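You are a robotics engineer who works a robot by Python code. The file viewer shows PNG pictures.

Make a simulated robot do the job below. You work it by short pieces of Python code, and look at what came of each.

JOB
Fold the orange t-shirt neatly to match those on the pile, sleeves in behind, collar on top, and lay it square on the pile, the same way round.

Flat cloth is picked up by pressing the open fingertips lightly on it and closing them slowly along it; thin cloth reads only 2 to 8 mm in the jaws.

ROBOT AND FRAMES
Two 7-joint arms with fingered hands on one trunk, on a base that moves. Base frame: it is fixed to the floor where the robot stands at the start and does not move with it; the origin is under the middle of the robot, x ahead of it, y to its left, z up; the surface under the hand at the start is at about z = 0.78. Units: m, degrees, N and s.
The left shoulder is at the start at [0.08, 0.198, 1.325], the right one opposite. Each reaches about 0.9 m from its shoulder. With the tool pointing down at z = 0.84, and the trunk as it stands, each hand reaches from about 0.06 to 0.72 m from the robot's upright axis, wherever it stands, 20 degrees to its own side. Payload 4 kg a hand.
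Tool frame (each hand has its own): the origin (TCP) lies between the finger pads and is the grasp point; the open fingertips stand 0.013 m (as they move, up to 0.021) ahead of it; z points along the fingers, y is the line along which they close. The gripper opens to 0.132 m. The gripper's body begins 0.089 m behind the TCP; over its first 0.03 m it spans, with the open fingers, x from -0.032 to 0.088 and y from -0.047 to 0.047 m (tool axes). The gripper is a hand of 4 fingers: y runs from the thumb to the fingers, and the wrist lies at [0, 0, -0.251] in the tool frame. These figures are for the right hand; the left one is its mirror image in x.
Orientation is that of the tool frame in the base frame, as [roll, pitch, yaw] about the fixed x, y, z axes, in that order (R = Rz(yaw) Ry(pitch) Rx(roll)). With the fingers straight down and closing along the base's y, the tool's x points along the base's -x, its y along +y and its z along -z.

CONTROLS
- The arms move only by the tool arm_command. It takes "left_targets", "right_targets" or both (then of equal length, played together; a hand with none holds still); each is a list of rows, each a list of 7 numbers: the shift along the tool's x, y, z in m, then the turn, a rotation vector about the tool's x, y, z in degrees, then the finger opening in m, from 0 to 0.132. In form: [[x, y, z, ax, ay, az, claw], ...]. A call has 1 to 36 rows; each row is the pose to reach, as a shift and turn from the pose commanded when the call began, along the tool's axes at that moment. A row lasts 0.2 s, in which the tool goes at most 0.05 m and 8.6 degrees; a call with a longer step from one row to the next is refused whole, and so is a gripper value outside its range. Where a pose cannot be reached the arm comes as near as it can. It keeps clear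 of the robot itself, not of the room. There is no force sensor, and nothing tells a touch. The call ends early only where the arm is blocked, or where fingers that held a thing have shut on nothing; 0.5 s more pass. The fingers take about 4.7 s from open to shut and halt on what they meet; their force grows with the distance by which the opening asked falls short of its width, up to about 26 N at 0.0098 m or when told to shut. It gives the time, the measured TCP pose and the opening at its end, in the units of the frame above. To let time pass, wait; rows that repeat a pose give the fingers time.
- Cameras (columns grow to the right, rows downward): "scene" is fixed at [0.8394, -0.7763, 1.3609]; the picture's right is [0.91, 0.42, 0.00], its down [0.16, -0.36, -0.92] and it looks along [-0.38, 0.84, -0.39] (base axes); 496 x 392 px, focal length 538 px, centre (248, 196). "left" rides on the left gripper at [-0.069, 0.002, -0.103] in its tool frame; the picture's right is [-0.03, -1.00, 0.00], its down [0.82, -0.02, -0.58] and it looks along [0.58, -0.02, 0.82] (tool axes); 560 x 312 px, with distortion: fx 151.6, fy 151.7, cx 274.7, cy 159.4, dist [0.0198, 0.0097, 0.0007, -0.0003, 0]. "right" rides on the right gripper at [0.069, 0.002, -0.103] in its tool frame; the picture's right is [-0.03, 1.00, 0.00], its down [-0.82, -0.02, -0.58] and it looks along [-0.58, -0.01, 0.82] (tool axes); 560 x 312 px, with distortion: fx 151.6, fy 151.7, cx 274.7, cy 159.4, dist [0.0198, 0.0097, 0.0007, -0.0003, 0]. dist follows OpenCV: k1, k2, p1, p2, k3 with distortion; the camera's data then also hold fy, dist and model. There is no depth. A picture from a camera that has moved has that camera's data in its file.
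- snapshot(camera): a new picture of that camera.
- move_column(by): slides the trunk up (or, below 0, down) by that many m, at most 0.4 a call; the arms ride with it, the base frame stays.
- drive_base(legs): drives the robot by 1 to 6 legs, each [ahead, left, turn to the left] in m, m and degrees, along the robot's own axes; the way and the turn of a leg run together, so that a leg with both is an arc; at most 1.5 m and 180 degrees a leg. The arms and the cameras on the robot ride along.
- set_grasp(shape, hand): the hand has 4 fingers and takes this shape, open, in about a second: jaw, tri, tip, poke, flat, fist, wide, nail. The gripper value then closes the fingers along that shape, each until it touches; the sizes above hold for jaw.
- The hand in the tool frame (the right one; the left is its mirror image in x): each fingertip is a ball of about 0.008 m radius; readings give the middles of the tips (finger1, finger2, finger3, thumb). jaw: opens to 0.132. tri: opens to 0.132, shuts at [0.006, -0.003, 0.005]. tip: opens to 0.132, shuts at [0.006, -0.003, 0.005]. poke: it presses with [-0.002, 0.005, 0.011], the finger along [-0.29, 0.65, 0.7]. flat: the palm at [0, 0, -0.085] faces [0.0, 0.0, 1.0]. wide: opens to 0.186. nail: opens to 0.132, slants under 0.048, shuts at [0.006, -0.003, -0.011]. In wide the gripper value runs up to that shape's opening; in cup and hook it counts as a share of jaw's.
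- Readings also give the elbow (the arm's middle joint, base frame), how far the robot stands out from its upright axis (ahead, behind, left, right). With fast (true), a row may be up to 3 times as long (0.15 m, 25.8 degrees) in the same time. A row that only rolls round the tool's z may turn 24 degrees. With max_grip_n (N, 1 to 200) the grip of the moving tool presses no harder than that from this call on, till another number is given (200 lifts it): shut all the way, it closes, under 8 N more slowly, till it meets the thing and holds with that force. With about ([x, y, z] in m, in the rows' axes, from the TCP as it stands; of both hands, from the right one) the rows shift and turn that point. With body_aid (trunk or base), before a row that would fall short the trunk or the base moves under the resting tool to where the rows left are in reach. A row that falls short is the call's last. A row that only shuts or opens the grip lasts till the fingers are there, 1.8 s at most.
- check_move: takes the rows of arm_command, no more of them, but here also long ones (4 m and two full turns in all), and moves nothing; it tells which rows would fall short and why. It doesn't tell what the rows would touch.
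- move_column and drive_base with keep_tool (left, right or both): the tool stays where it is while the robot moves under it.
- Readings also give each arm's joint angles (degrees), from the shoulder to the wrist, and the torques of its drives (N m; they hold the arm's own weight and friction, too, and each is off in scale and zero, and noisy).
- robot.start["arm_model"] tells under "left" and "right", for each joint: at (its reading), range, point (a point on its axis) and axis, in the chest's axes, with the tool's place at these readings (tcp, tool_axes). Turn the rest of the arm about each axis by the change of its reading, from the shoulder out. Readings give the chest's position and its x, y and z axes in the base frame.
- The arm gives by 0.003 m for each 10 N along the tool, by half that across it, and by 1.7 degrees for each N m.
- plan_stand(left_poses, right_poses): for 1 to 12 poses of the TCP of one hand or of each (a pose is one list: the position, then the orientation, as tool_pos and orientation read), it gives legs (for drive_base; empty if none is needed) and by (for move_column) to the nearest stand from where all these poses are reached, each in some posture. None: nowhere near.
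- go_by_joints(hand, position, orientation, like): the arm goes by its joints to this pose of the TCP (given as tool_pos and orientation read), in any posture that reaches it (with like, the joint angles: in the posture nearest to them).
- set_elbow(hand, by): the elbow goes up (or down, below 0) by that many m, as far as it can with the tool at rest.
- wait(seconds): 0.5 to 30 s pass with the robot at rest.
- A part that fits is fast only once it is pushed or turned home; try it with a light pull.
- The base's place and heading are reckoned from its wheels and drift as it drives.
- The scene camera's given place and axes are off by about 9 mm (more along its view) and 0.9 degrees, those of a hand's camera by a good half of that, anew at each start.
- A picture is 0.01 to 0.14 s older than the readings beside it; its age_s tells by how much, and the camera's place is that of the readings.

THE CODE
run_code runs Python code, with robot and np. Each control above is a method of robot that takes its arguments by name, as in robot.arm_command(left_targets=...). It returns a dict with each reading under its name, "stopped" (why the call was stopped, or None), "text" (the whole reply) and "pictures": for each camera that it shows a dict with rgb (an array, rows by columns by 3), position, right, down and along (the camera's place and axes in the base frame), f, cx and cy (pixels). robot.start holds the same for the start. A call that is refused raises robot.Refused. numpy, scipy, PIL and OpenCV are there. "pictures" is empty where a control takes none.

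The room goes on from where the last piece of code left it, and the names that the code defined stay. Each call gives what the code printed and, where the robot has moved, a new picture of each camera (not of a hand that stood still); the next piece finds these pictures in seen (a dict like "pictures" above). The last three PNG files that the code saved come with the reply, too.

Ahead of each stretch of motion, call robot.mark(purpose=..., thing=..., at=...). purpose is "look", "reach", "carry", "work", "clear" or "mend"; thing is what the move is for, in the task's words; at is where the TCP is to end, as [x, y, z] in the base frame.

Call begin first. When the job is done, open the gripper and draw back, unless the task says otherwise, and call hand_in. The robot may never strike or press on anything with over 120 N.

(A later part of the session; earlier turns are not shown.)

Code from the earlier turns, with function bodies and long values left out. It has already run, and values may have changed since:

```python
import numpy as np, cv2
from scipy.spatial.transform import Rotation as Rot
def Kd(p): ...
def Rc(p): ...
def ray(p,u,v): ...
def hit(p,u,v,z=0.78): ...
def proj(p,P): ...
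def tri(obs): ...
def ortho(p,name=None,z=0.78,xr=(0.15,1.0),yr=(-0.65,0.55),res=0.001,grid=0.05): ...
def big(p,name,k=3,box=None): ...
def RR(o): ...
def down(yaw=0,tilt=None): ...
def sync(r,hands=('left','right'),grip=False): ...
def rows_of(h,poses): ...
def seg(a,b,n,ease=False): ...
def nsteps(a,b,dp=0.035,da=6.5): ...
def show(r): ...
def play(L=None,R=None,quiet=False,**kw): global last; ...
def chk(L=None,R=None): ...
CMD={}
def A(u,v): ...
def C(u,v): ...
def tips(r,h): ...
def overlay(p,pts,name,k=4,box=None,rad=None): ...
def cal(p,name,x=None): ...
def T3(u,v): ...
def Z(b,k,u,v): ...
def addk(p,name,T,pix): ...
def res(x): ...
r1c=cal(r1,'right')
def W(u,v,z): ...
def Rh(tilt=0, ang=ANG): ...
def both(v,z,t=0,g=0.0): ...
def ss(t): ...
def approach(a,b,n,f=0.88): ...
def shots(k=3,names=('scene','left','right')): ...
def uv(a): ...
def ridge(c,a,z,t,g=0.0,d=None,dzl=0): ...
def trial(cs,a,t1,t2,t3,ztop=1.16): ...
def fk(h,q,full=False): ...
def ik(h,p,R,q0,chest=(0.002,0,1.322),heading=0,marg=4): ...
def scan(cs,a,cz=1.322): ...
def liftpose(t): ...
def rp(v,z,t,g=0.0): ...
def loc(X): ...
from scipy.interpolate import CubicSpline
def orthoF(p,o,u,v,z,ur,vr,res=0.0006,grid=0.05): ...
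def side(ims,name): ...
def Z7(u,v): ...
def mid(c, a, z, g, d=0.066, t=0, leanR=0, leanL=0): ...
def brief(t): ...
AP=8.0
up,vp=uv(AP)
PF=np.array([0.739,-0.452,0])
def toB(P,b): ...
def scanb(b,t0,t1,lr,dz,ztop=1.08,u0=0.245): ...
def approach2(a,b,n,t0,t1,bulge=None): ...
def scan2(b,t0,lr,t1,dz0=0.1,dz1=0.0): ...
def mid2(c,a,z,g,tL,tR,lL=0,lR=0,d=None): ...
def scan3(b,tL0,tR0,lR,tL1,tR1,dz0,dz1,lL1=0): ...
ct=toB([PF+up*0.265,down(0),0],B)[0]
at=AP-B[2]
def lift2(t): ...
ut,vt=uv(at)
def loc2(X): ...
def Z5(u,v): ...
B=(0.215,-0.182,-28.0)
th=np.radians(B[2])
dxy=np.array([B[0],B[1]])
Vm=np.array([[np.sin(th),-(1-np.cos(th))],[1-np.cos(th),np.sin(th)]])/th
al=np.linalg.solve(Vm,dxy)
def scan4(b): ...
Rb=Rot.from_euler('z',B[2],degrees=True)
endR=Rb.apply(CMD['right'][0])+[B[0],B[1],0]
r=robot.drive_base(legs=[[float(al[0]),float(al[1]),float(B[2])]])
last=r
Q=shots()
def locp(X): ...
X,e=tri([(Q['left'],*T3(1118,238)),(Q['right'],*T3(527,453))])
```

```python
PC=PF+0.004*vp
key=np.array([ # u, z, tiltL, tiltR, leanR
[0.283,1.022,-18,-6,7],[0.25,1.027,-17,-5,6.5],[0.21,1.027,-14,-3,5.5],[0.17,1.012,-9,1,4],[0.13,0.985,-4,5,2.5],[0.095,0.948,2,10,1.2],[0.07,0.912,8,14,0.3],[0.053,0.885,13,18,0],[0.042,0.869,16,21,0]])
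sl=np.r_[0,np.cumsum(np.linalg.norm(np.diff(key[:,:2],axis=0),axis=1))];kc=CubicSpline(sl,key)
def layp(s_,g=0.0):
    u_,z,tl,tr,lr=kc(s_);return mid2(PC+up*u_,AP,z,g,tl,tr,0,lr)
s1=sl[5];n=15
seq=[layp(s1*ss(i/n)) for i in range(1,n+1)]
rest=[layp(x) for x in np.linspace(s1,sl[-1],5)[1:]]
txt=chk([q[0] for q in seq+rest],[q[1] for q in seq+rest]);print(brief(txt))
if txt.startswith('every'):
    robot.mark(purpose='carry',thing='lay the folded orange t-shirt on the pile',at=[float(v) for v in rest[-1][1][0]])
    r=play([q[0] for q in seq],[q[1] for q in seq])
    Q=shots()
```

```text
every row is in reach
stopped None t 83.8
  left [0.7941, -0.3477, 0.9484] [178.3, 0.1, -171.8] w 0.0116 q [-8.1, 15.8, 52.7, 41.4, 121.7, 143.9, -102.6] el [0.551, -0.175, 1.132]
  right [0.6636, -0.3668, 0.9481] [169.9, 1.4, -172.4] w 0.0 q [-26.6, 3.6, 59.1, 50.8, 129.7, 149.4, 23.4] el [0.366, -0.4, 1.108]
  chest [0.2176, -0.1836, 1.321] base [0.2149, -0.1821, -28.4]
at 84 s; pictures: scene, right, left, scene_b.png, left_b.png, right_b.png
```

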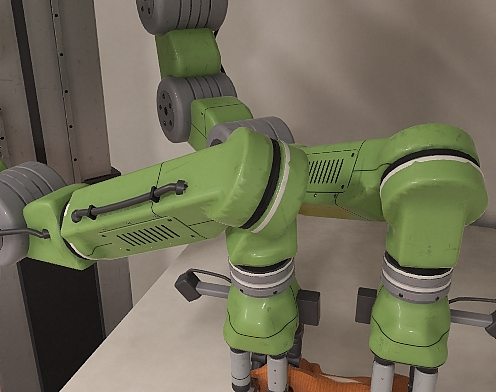

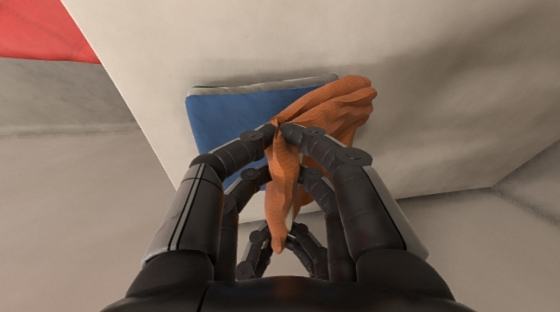

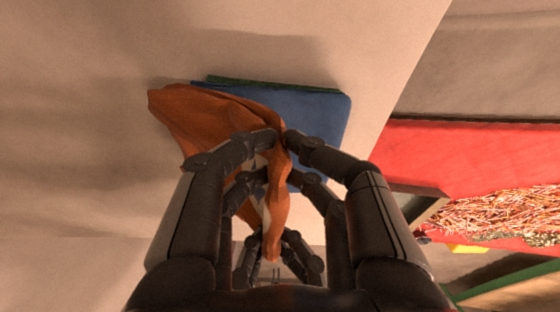

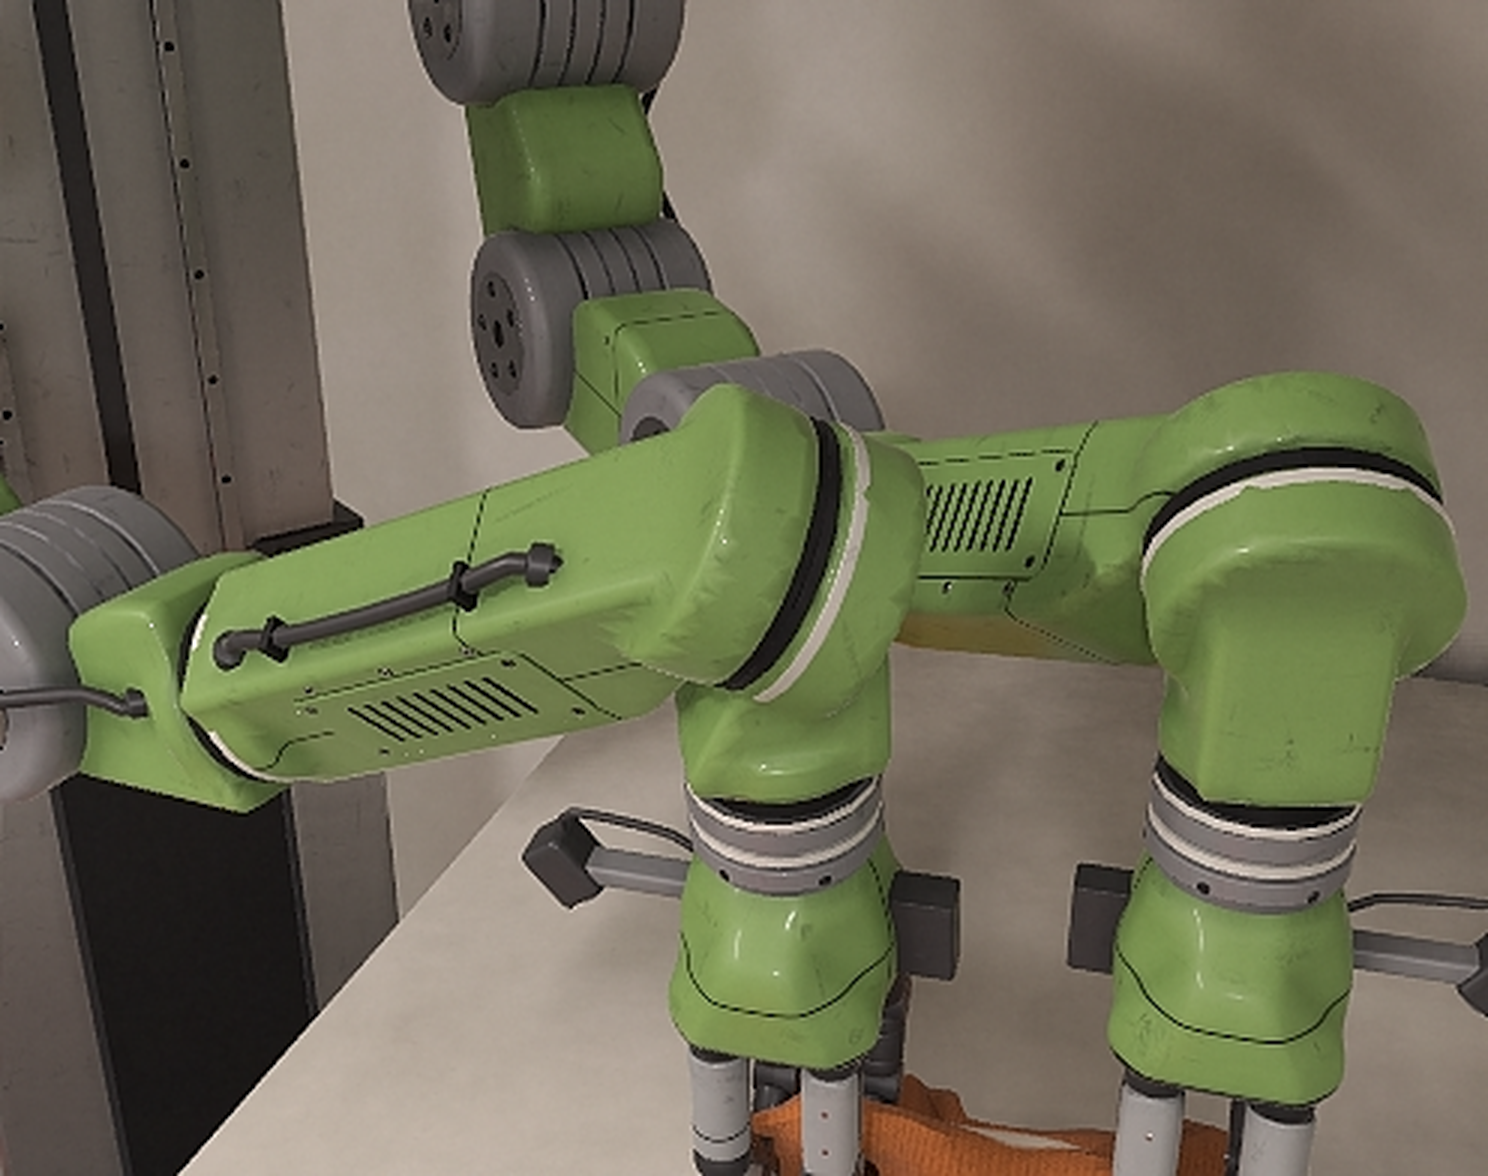

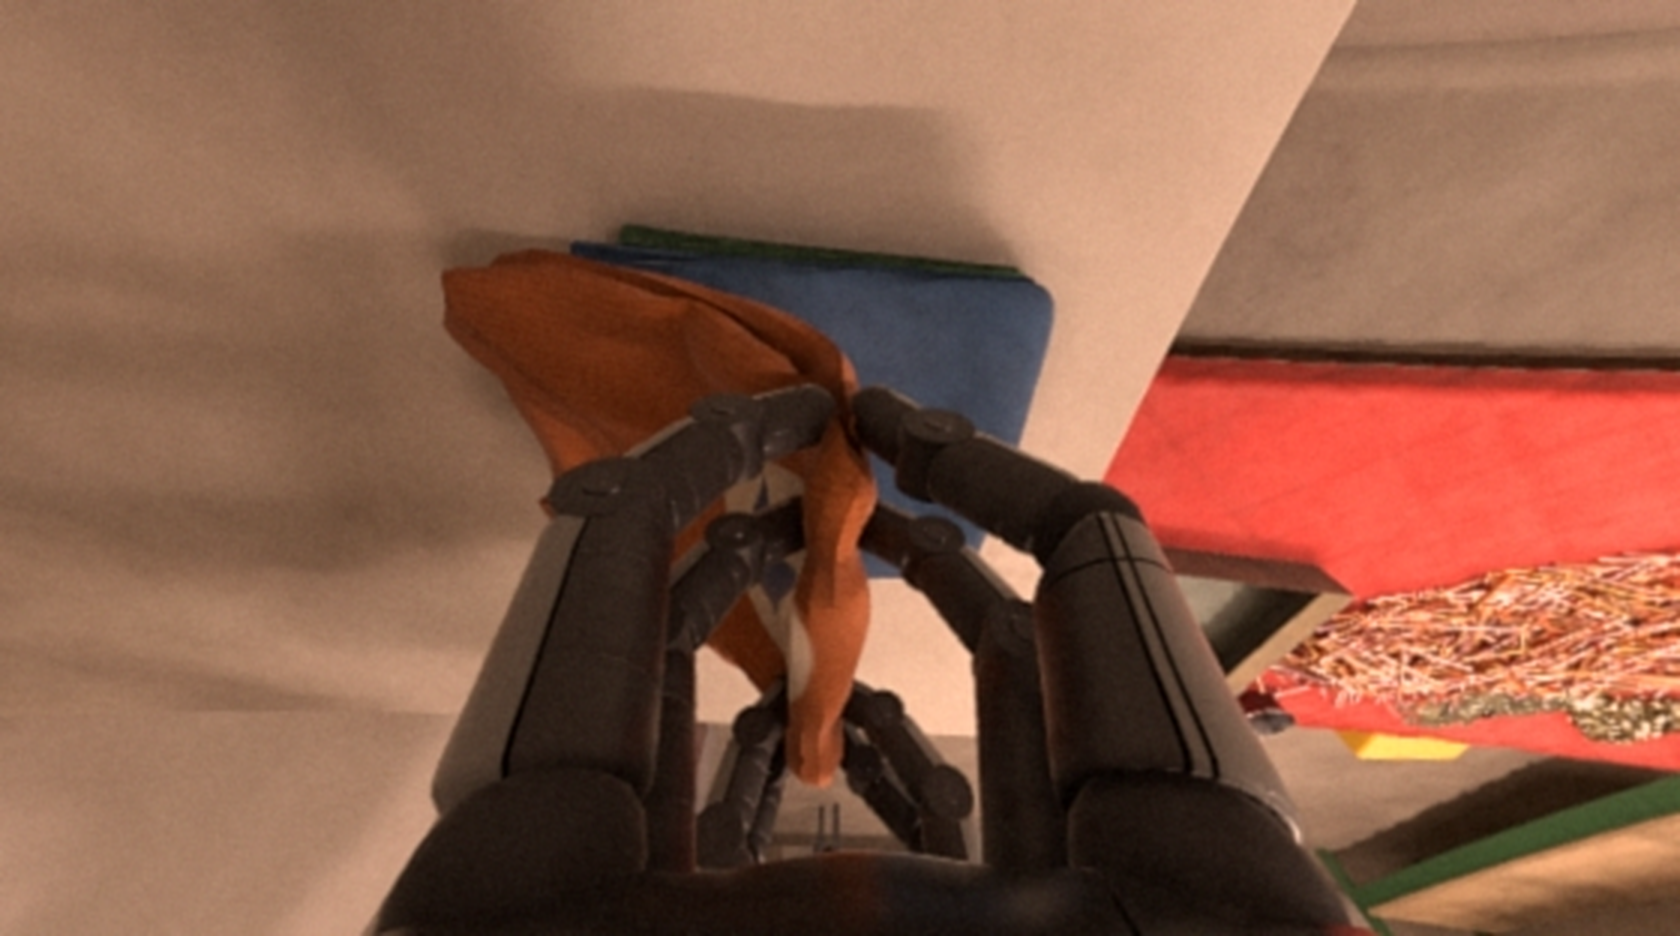

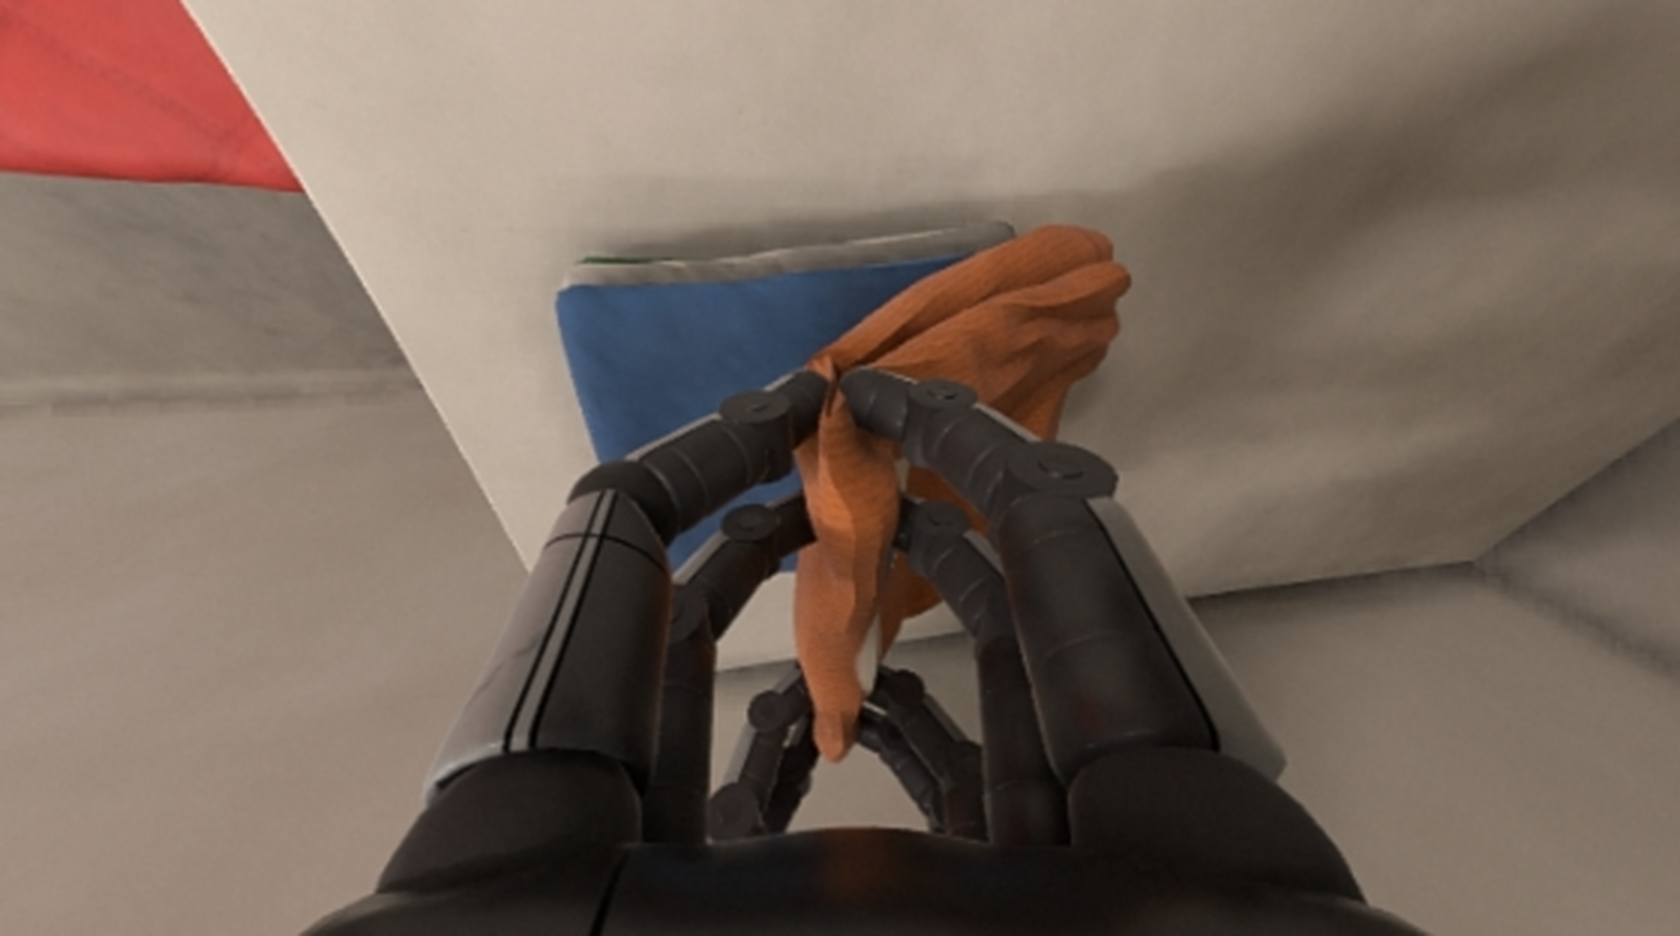

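```python
side([orthoF(p,PF,up,vp,z,(-0.05,0.33),(-0.14,0.14)) for p,z in ((Q['left'],0.84),(Q['right'],0.84),(Q['right'],0.86))],'a.png')
print('near collar tip',locp(tri([(Q['left'],*T3(541,503)),(Q['right'],*T3(1105,362))])[0]))
```

```text
near collar tip [ 0.268 -0.033  0.839]
at 84 s; pictures: a.png
```

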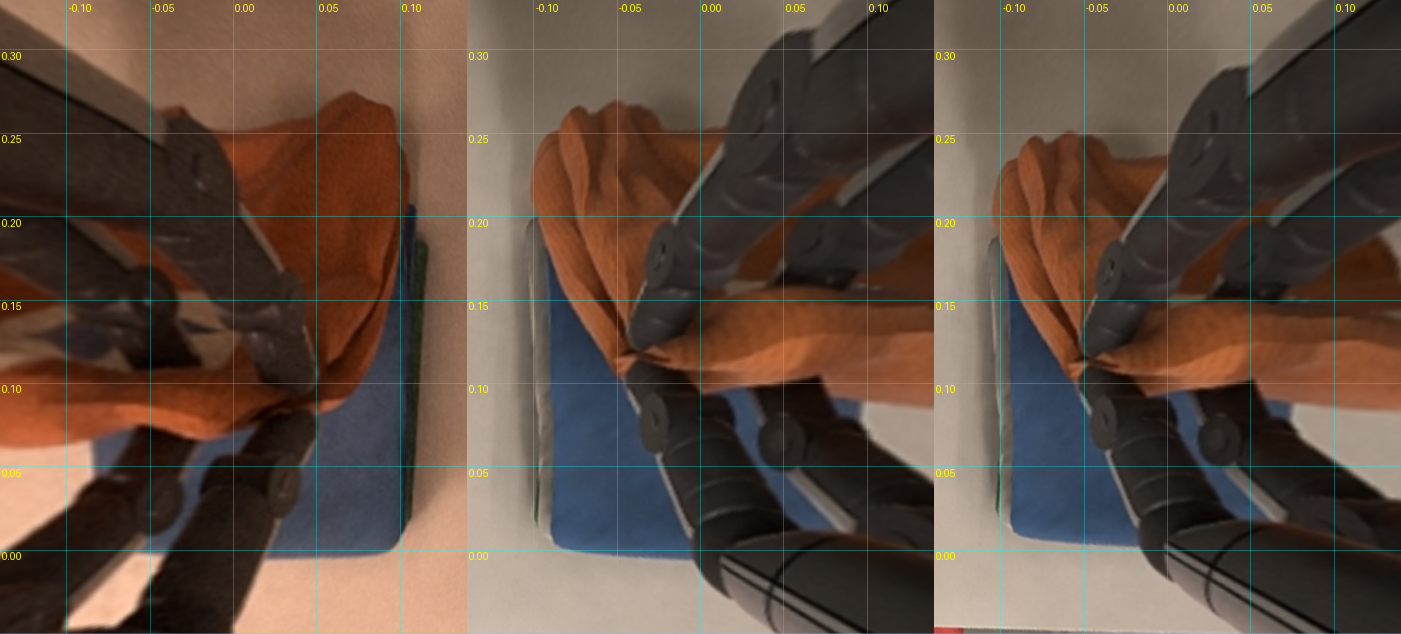

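```python
n=9
seq=[layp(s1+(sl[-1]-s1)*ss(i/n)) for i in range(1,n+1)]
txt=chk([q[0] for q in seq],[q[1] for q in seq]);print(brief(txt))
if txt.startswith('every'):
    r=play([q[0] for q in seq],[q[1] for q in seq])
    Q=shots(names=('left','right'))
    side([orthoF(p,PF,up,vp,z,(-0.05,0.33),(-0.14,0.14)) for p,z in ((Q['left'],0.85),(Q['right'],0.85))],'a.png')
```

```text
every row is in reach
stopped None t 86.3
  left [0.8025, -0.4007, 0.8694] [164.0, 0.1, -171.9] w 0.0113 q [-15.8, 54.3, 8.3, 22.1, 129.3, 120.0, -78.5] el [0.594, -0.258, 1.178]
  right [0.6714, -0.4187, 0.8695] [159.3, 0.0, -171.9] w 0.0 q [-15.7, 14.0, 39.5, 46.8, 149.1, 136.0, 22.8] el [0.382, -0.437, 1.087]
  chest [0.2174, -0.1836, 1.321] base [0.2149, -0.1821, -28.4]
at 86 s; pictures: scene, right, left, left_b.png, right_b.png, a.png
```

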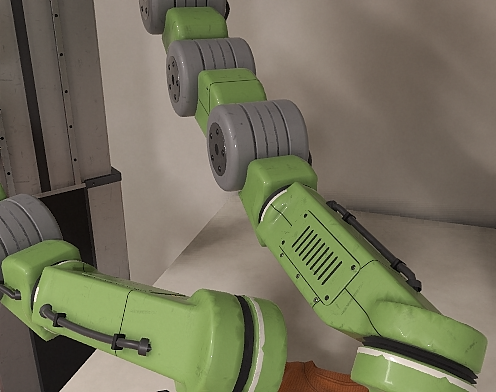

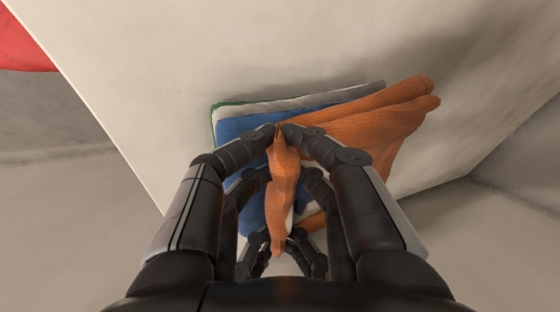

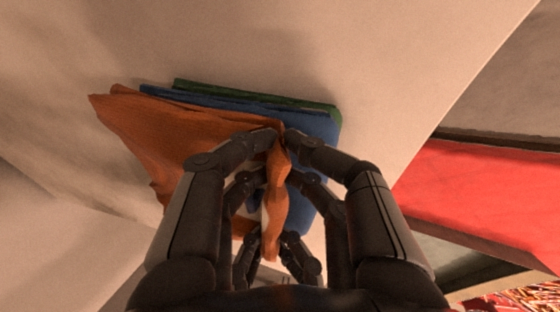

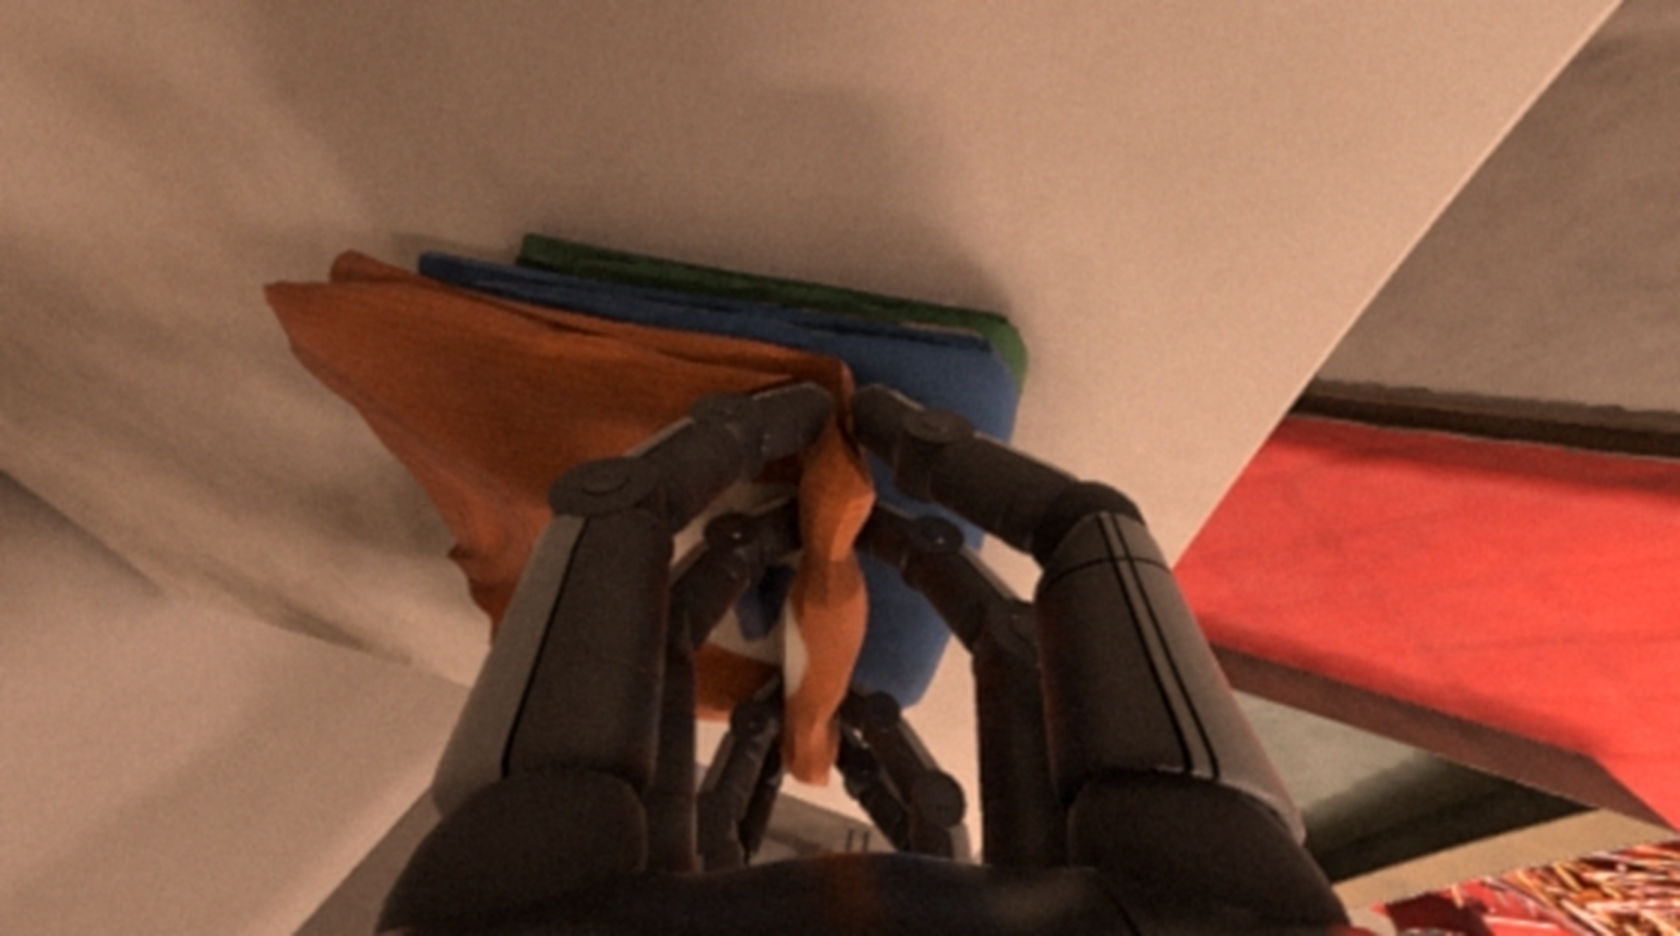

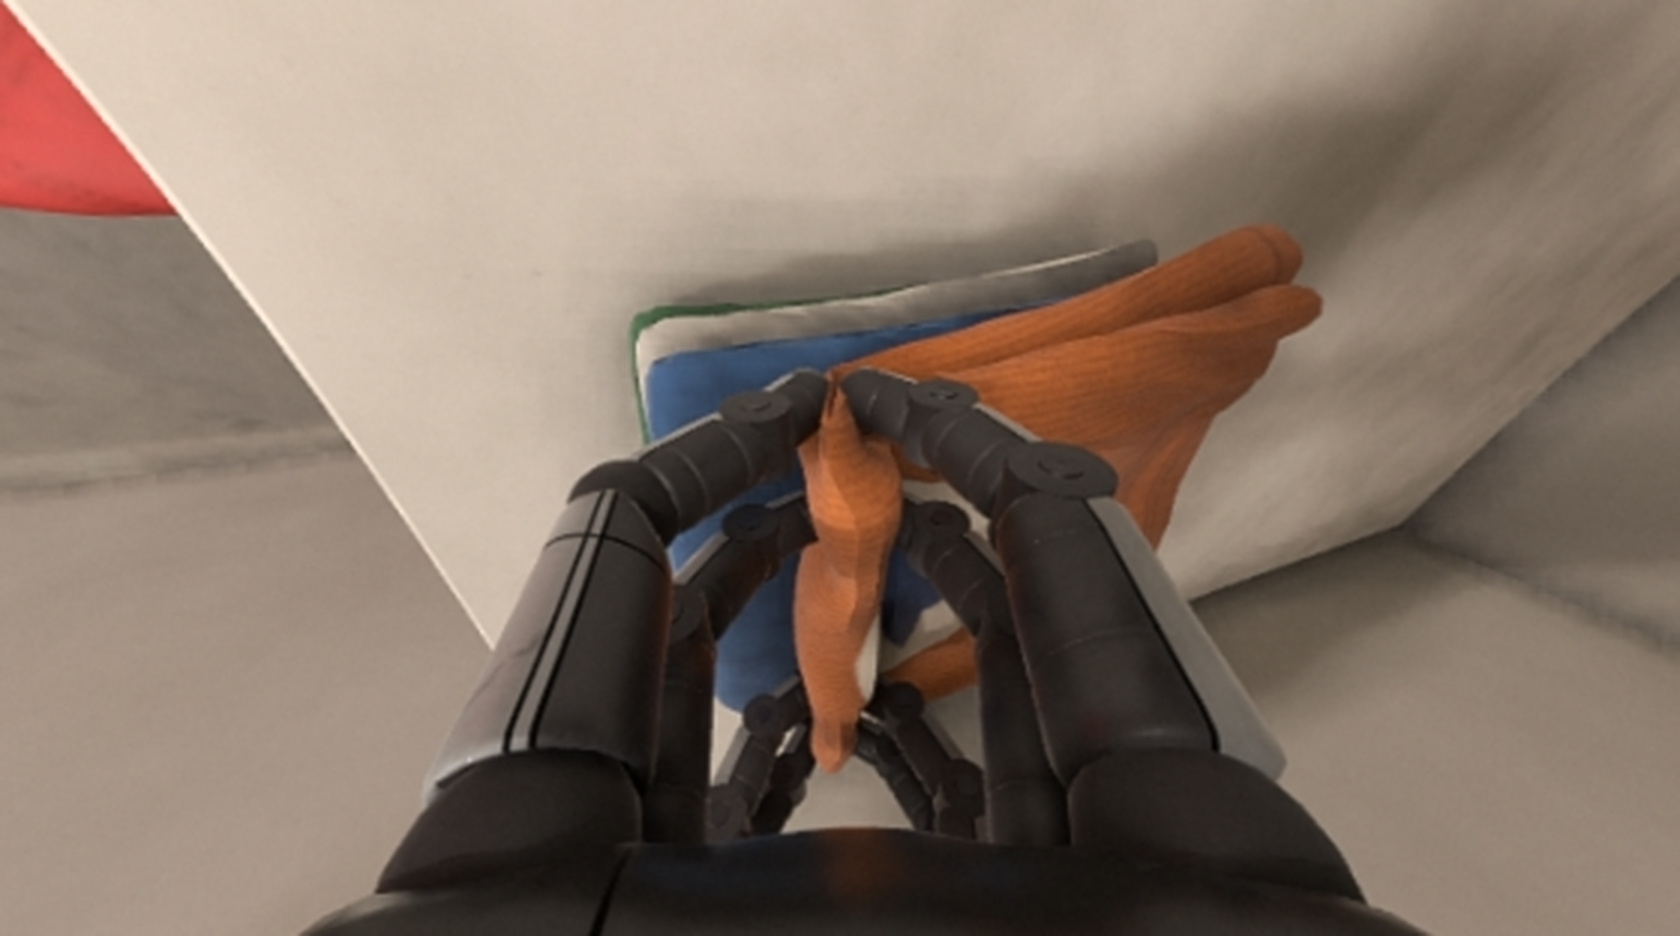

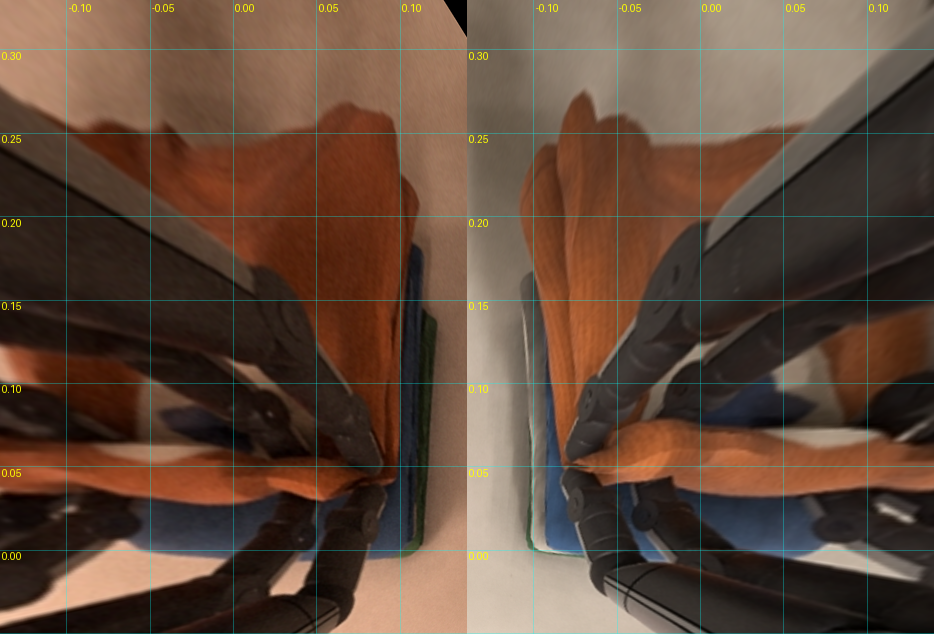

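```python
print('near collar tip',tri([(Q['left'],*T3(447,553)),(Q['right'],*T3(1248,387))]))
print(locp(tri([(Q['left'],*T3(447,553)),(Q['right'],*T3(1248,387))])[0]))
way=[(0.038,0.867,15,22,0),(0.034,0.8655,14,22,0),(0.032,0.8655,13,21,0.014),(0.029,0.866,12,20,0.020),(0.025,0.867,11,18,0.026),(0.018,0.868,9,16,0.032),(0.008,0.870,6,14,0.038),(-0.005,0.872,3,12,0.043),(-0.018,0.876,0,10,0.048),(-0.028,0.885,-2,8,0.053),(-0.033,0.905,-3,6,0.058),(-0.030,0.93,-3,3,0.064),(-0.024,0.95,-3,0,0.07)]
seq=[mid2(PC+up*u_,AP,z,g,tl,tr) for u_,z,tl,tr,g in way]
txt=chk([q[0] for q in seq],[q[1] for q in seq]);print(brief(txt))
if txt.startswith('every'):
    r=play([q[0] for q in seq[:2]],[q[1] for q in seq[:2]],quiet=True)
    robot.mark(purpose='clear',thing='folded orange t-shirt on the pile',at=[float(v) for v in seq[-1][1][0]])
    r=play([q[0] for q in seq[2:]],[q[1] for q in seq[2:]])
    Q=shots(names=('left','right'))
    side([orthoF(p,PF,up,vp,z,(-0.05,0.33),(-0.14,0.14)) for p,z in ((Q['left'],0.855),(Q['right'],0.855))],'a.png')
```

```text
near collar tip (array([ 0.66354761, -0.20252442,  0.8489214 ]), [array([-0.2,  0.1]), array([-0.2, -0. ])])
[ 0.258 -0.04   0.849]
every row is in reach
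stopped None t 89.8
  left [0.8107, -0.466, 0.9504] [-177.0, 0.2, -171.8] w 0.069 q [-15.0, 43.4, 22.7, 38.0, 136.8, 126.7, -82.8] el [0.584, -0.242, 1.164]
  right [0.6799, -0.4836, 0.9505] [-180.0, 0.0, -171.9] w 0.0688 q [-18.2, 10.3, 56.7, 44.9, 121.6, 145.8, 13.2] el [0.385, -0.429, 1.123]
  chest [0.2172, -0.1833, 1.3209] base [0.2149, -0.1821, -28.4]
at 90 s; pictures: scene, right, left, left_b.png, right_b.png, a.png
```

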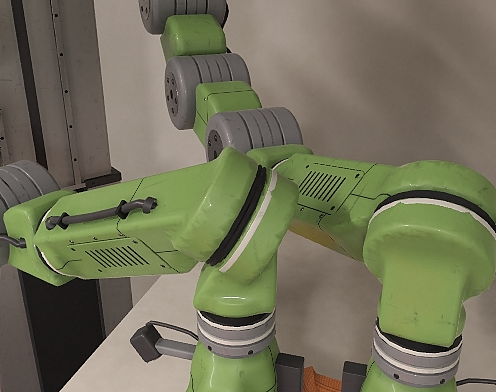

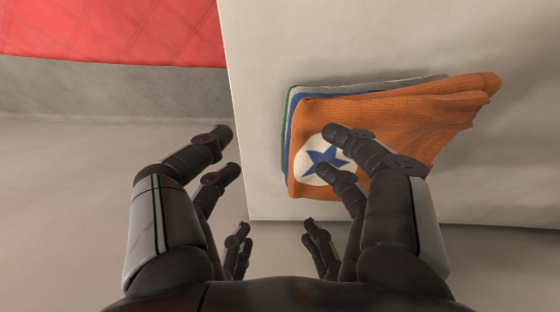

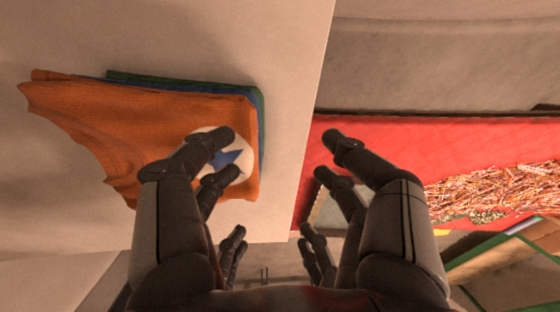

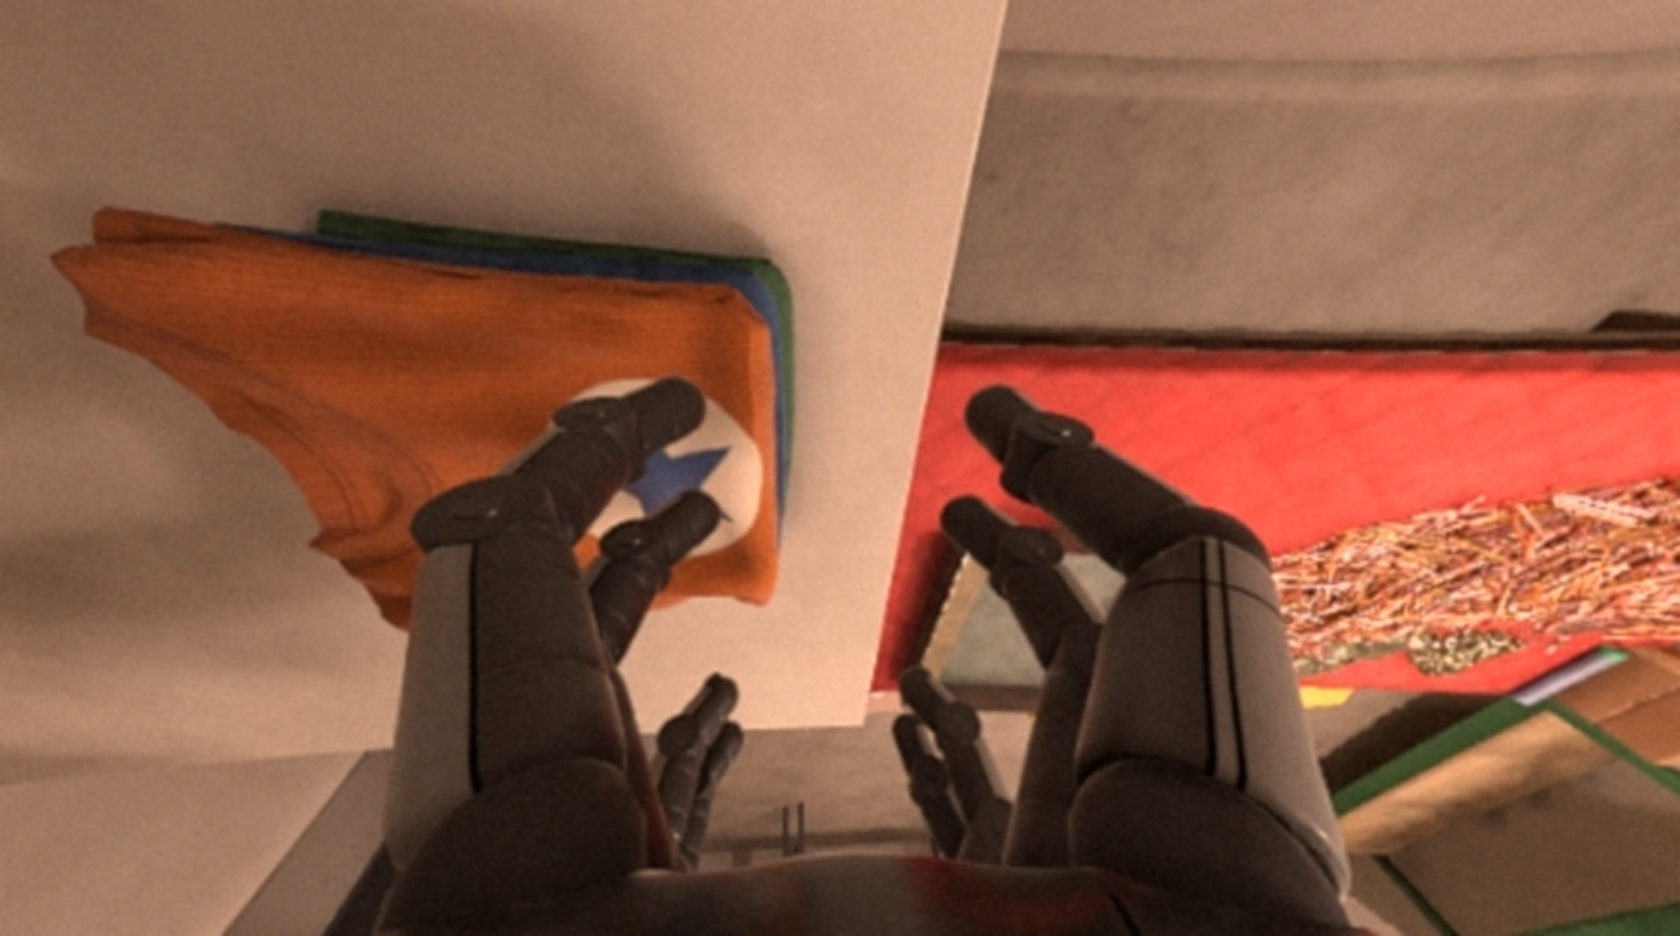

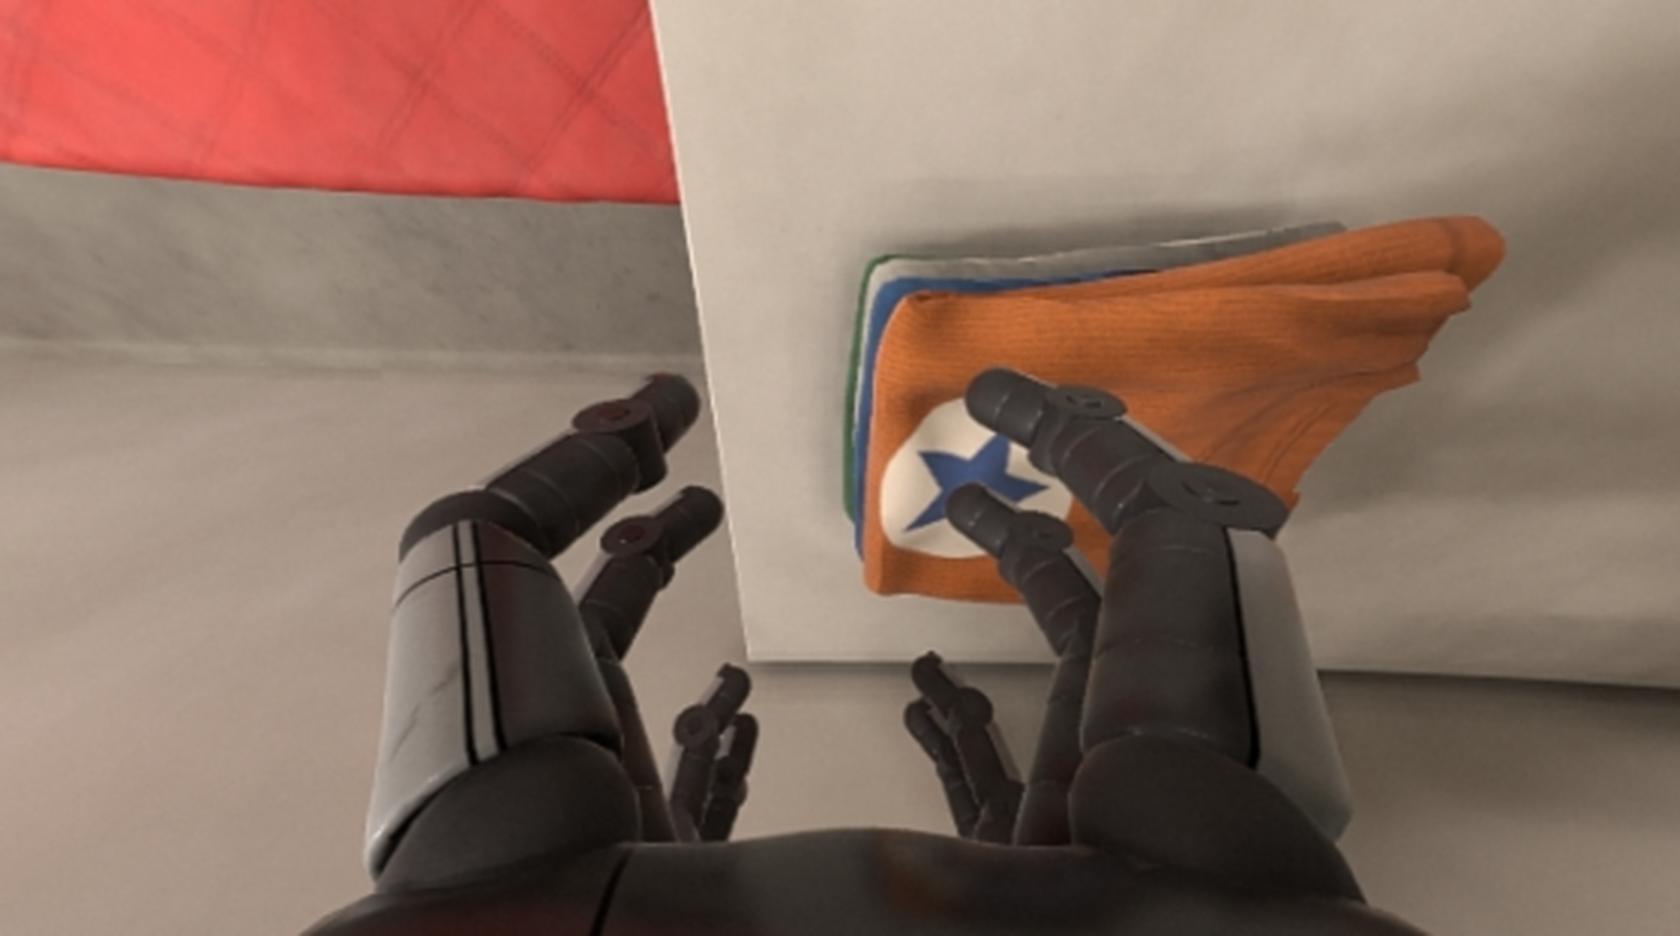

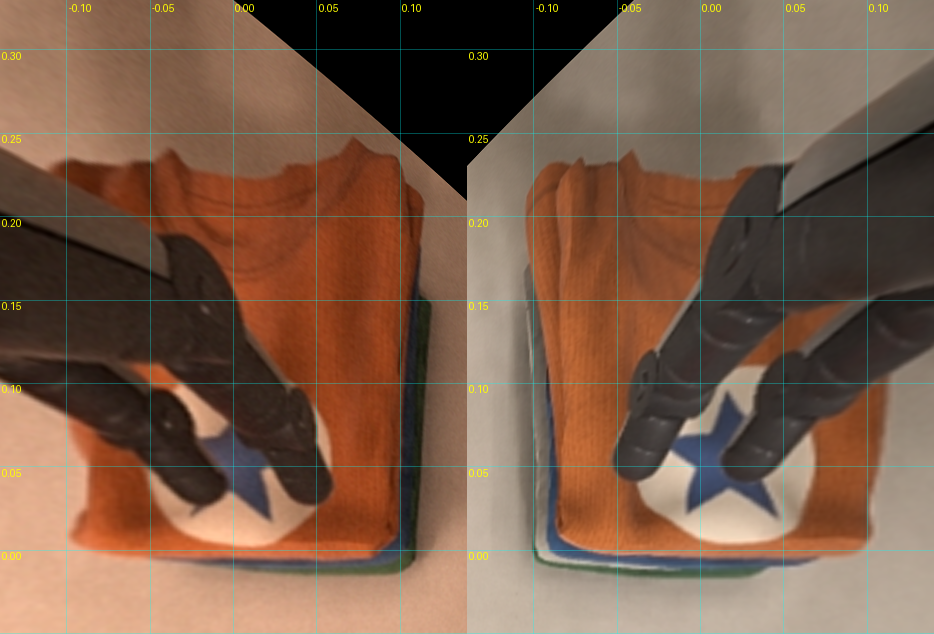

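```python
tL=[np.array([0.66,-0.04,0.99]),down(8),0.132];tR=[np.array([0.555,-0.365,0.98]),down(8),0.132]
Lp=seg(CMD['left'],tL,16,True);Rp=seg(CMD['right'],tR,16,True)
txt=chk(Lp,Rp);print(brief(txt))
if txt.startswith('every'):
    robot.mark(purpose='clear',thing='folded orange t-shirt on the pile',at=[float(v) for v in tR[0]])
    r=play(Lp,Rp)
    Q=shots(names=('scene','left','right'))
    big(Q['right'],'right_b.png',7,(180,90,380,230))
    big(Q['left'],'left_b.png',5,(330,0,560,200))
    side([orthoF(p,PF,up,vp,z,(-0.05,0.30),(-0.14,0.14),res=0.0005) for p,z in ((r1c,0.838),(Q['right'],0.857))],'a.png')
```

```text
left hand would fall short: row 12, 13, 14, 15, 16 (row 12: the arm would meet the robot's body; short by 0.032 m and 0.0 degrees)
at 90 s; pictures: scene
```

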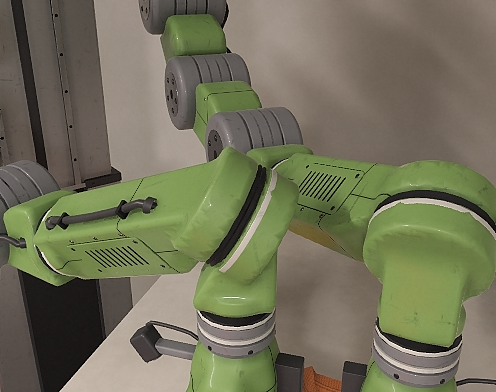

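```python
tL=[np.array([0.77,-0.06,0.975]),down(8),0.132];tR=[np.array([0.56,-0.39,0.965]),down(8),0.132]
Lp=seg(CMD['left'],tL,15,True);Rp=seg(CMD['right'],tR,15,True)
txt=chk(Lp,Rp);print(brief(txt))
if txt.startswith('every'):
    robot.mark(purpose='clear',thing='folded orange t-shirt on the pile',at=[float(v) for v in tR[0]])
    r=play(Lp,Rp)
    Q=shots(names=('left','right'))
    big(Q['right'],'right_b.png',7,(190,90,390,230))
    big(Q['left'],'left_b.png',5,(330,0,560,200))
    side([orthoF(p,PF,up,vp,z,(-0.05,0.30),(-0.14,0.14),res=0.0005) for p,z in ((r1c,0.838),(Q['right'],0.857))],'a.png')
```

```text
every row is in reach
stopped None t 93.8
  left [0.7688, -0.0598, 0.9747] [-179.7, 0.1, -171.8] w 0.1316 q [26.8, -23.8, 86.2, 53.5, 113.3, 156.1, -146.9] el [0.476, -0.05, 1.126]
  right [0.5593, -0.3887, 0.9657] [-180.0, -0.1, -171.9] w 0.1317 q [-29.3, -28.5, 84.5, 60.6, 110.7, 158.7, 13.3] el [0.269, -0.393, 1.113]
  chest [0.2161, -0.1819, 1.3249] base [0.2149, -0.1821, -28.4]
at 94 s; pictures: scene, right, left, right_b.png, left_b.png, a.png
```

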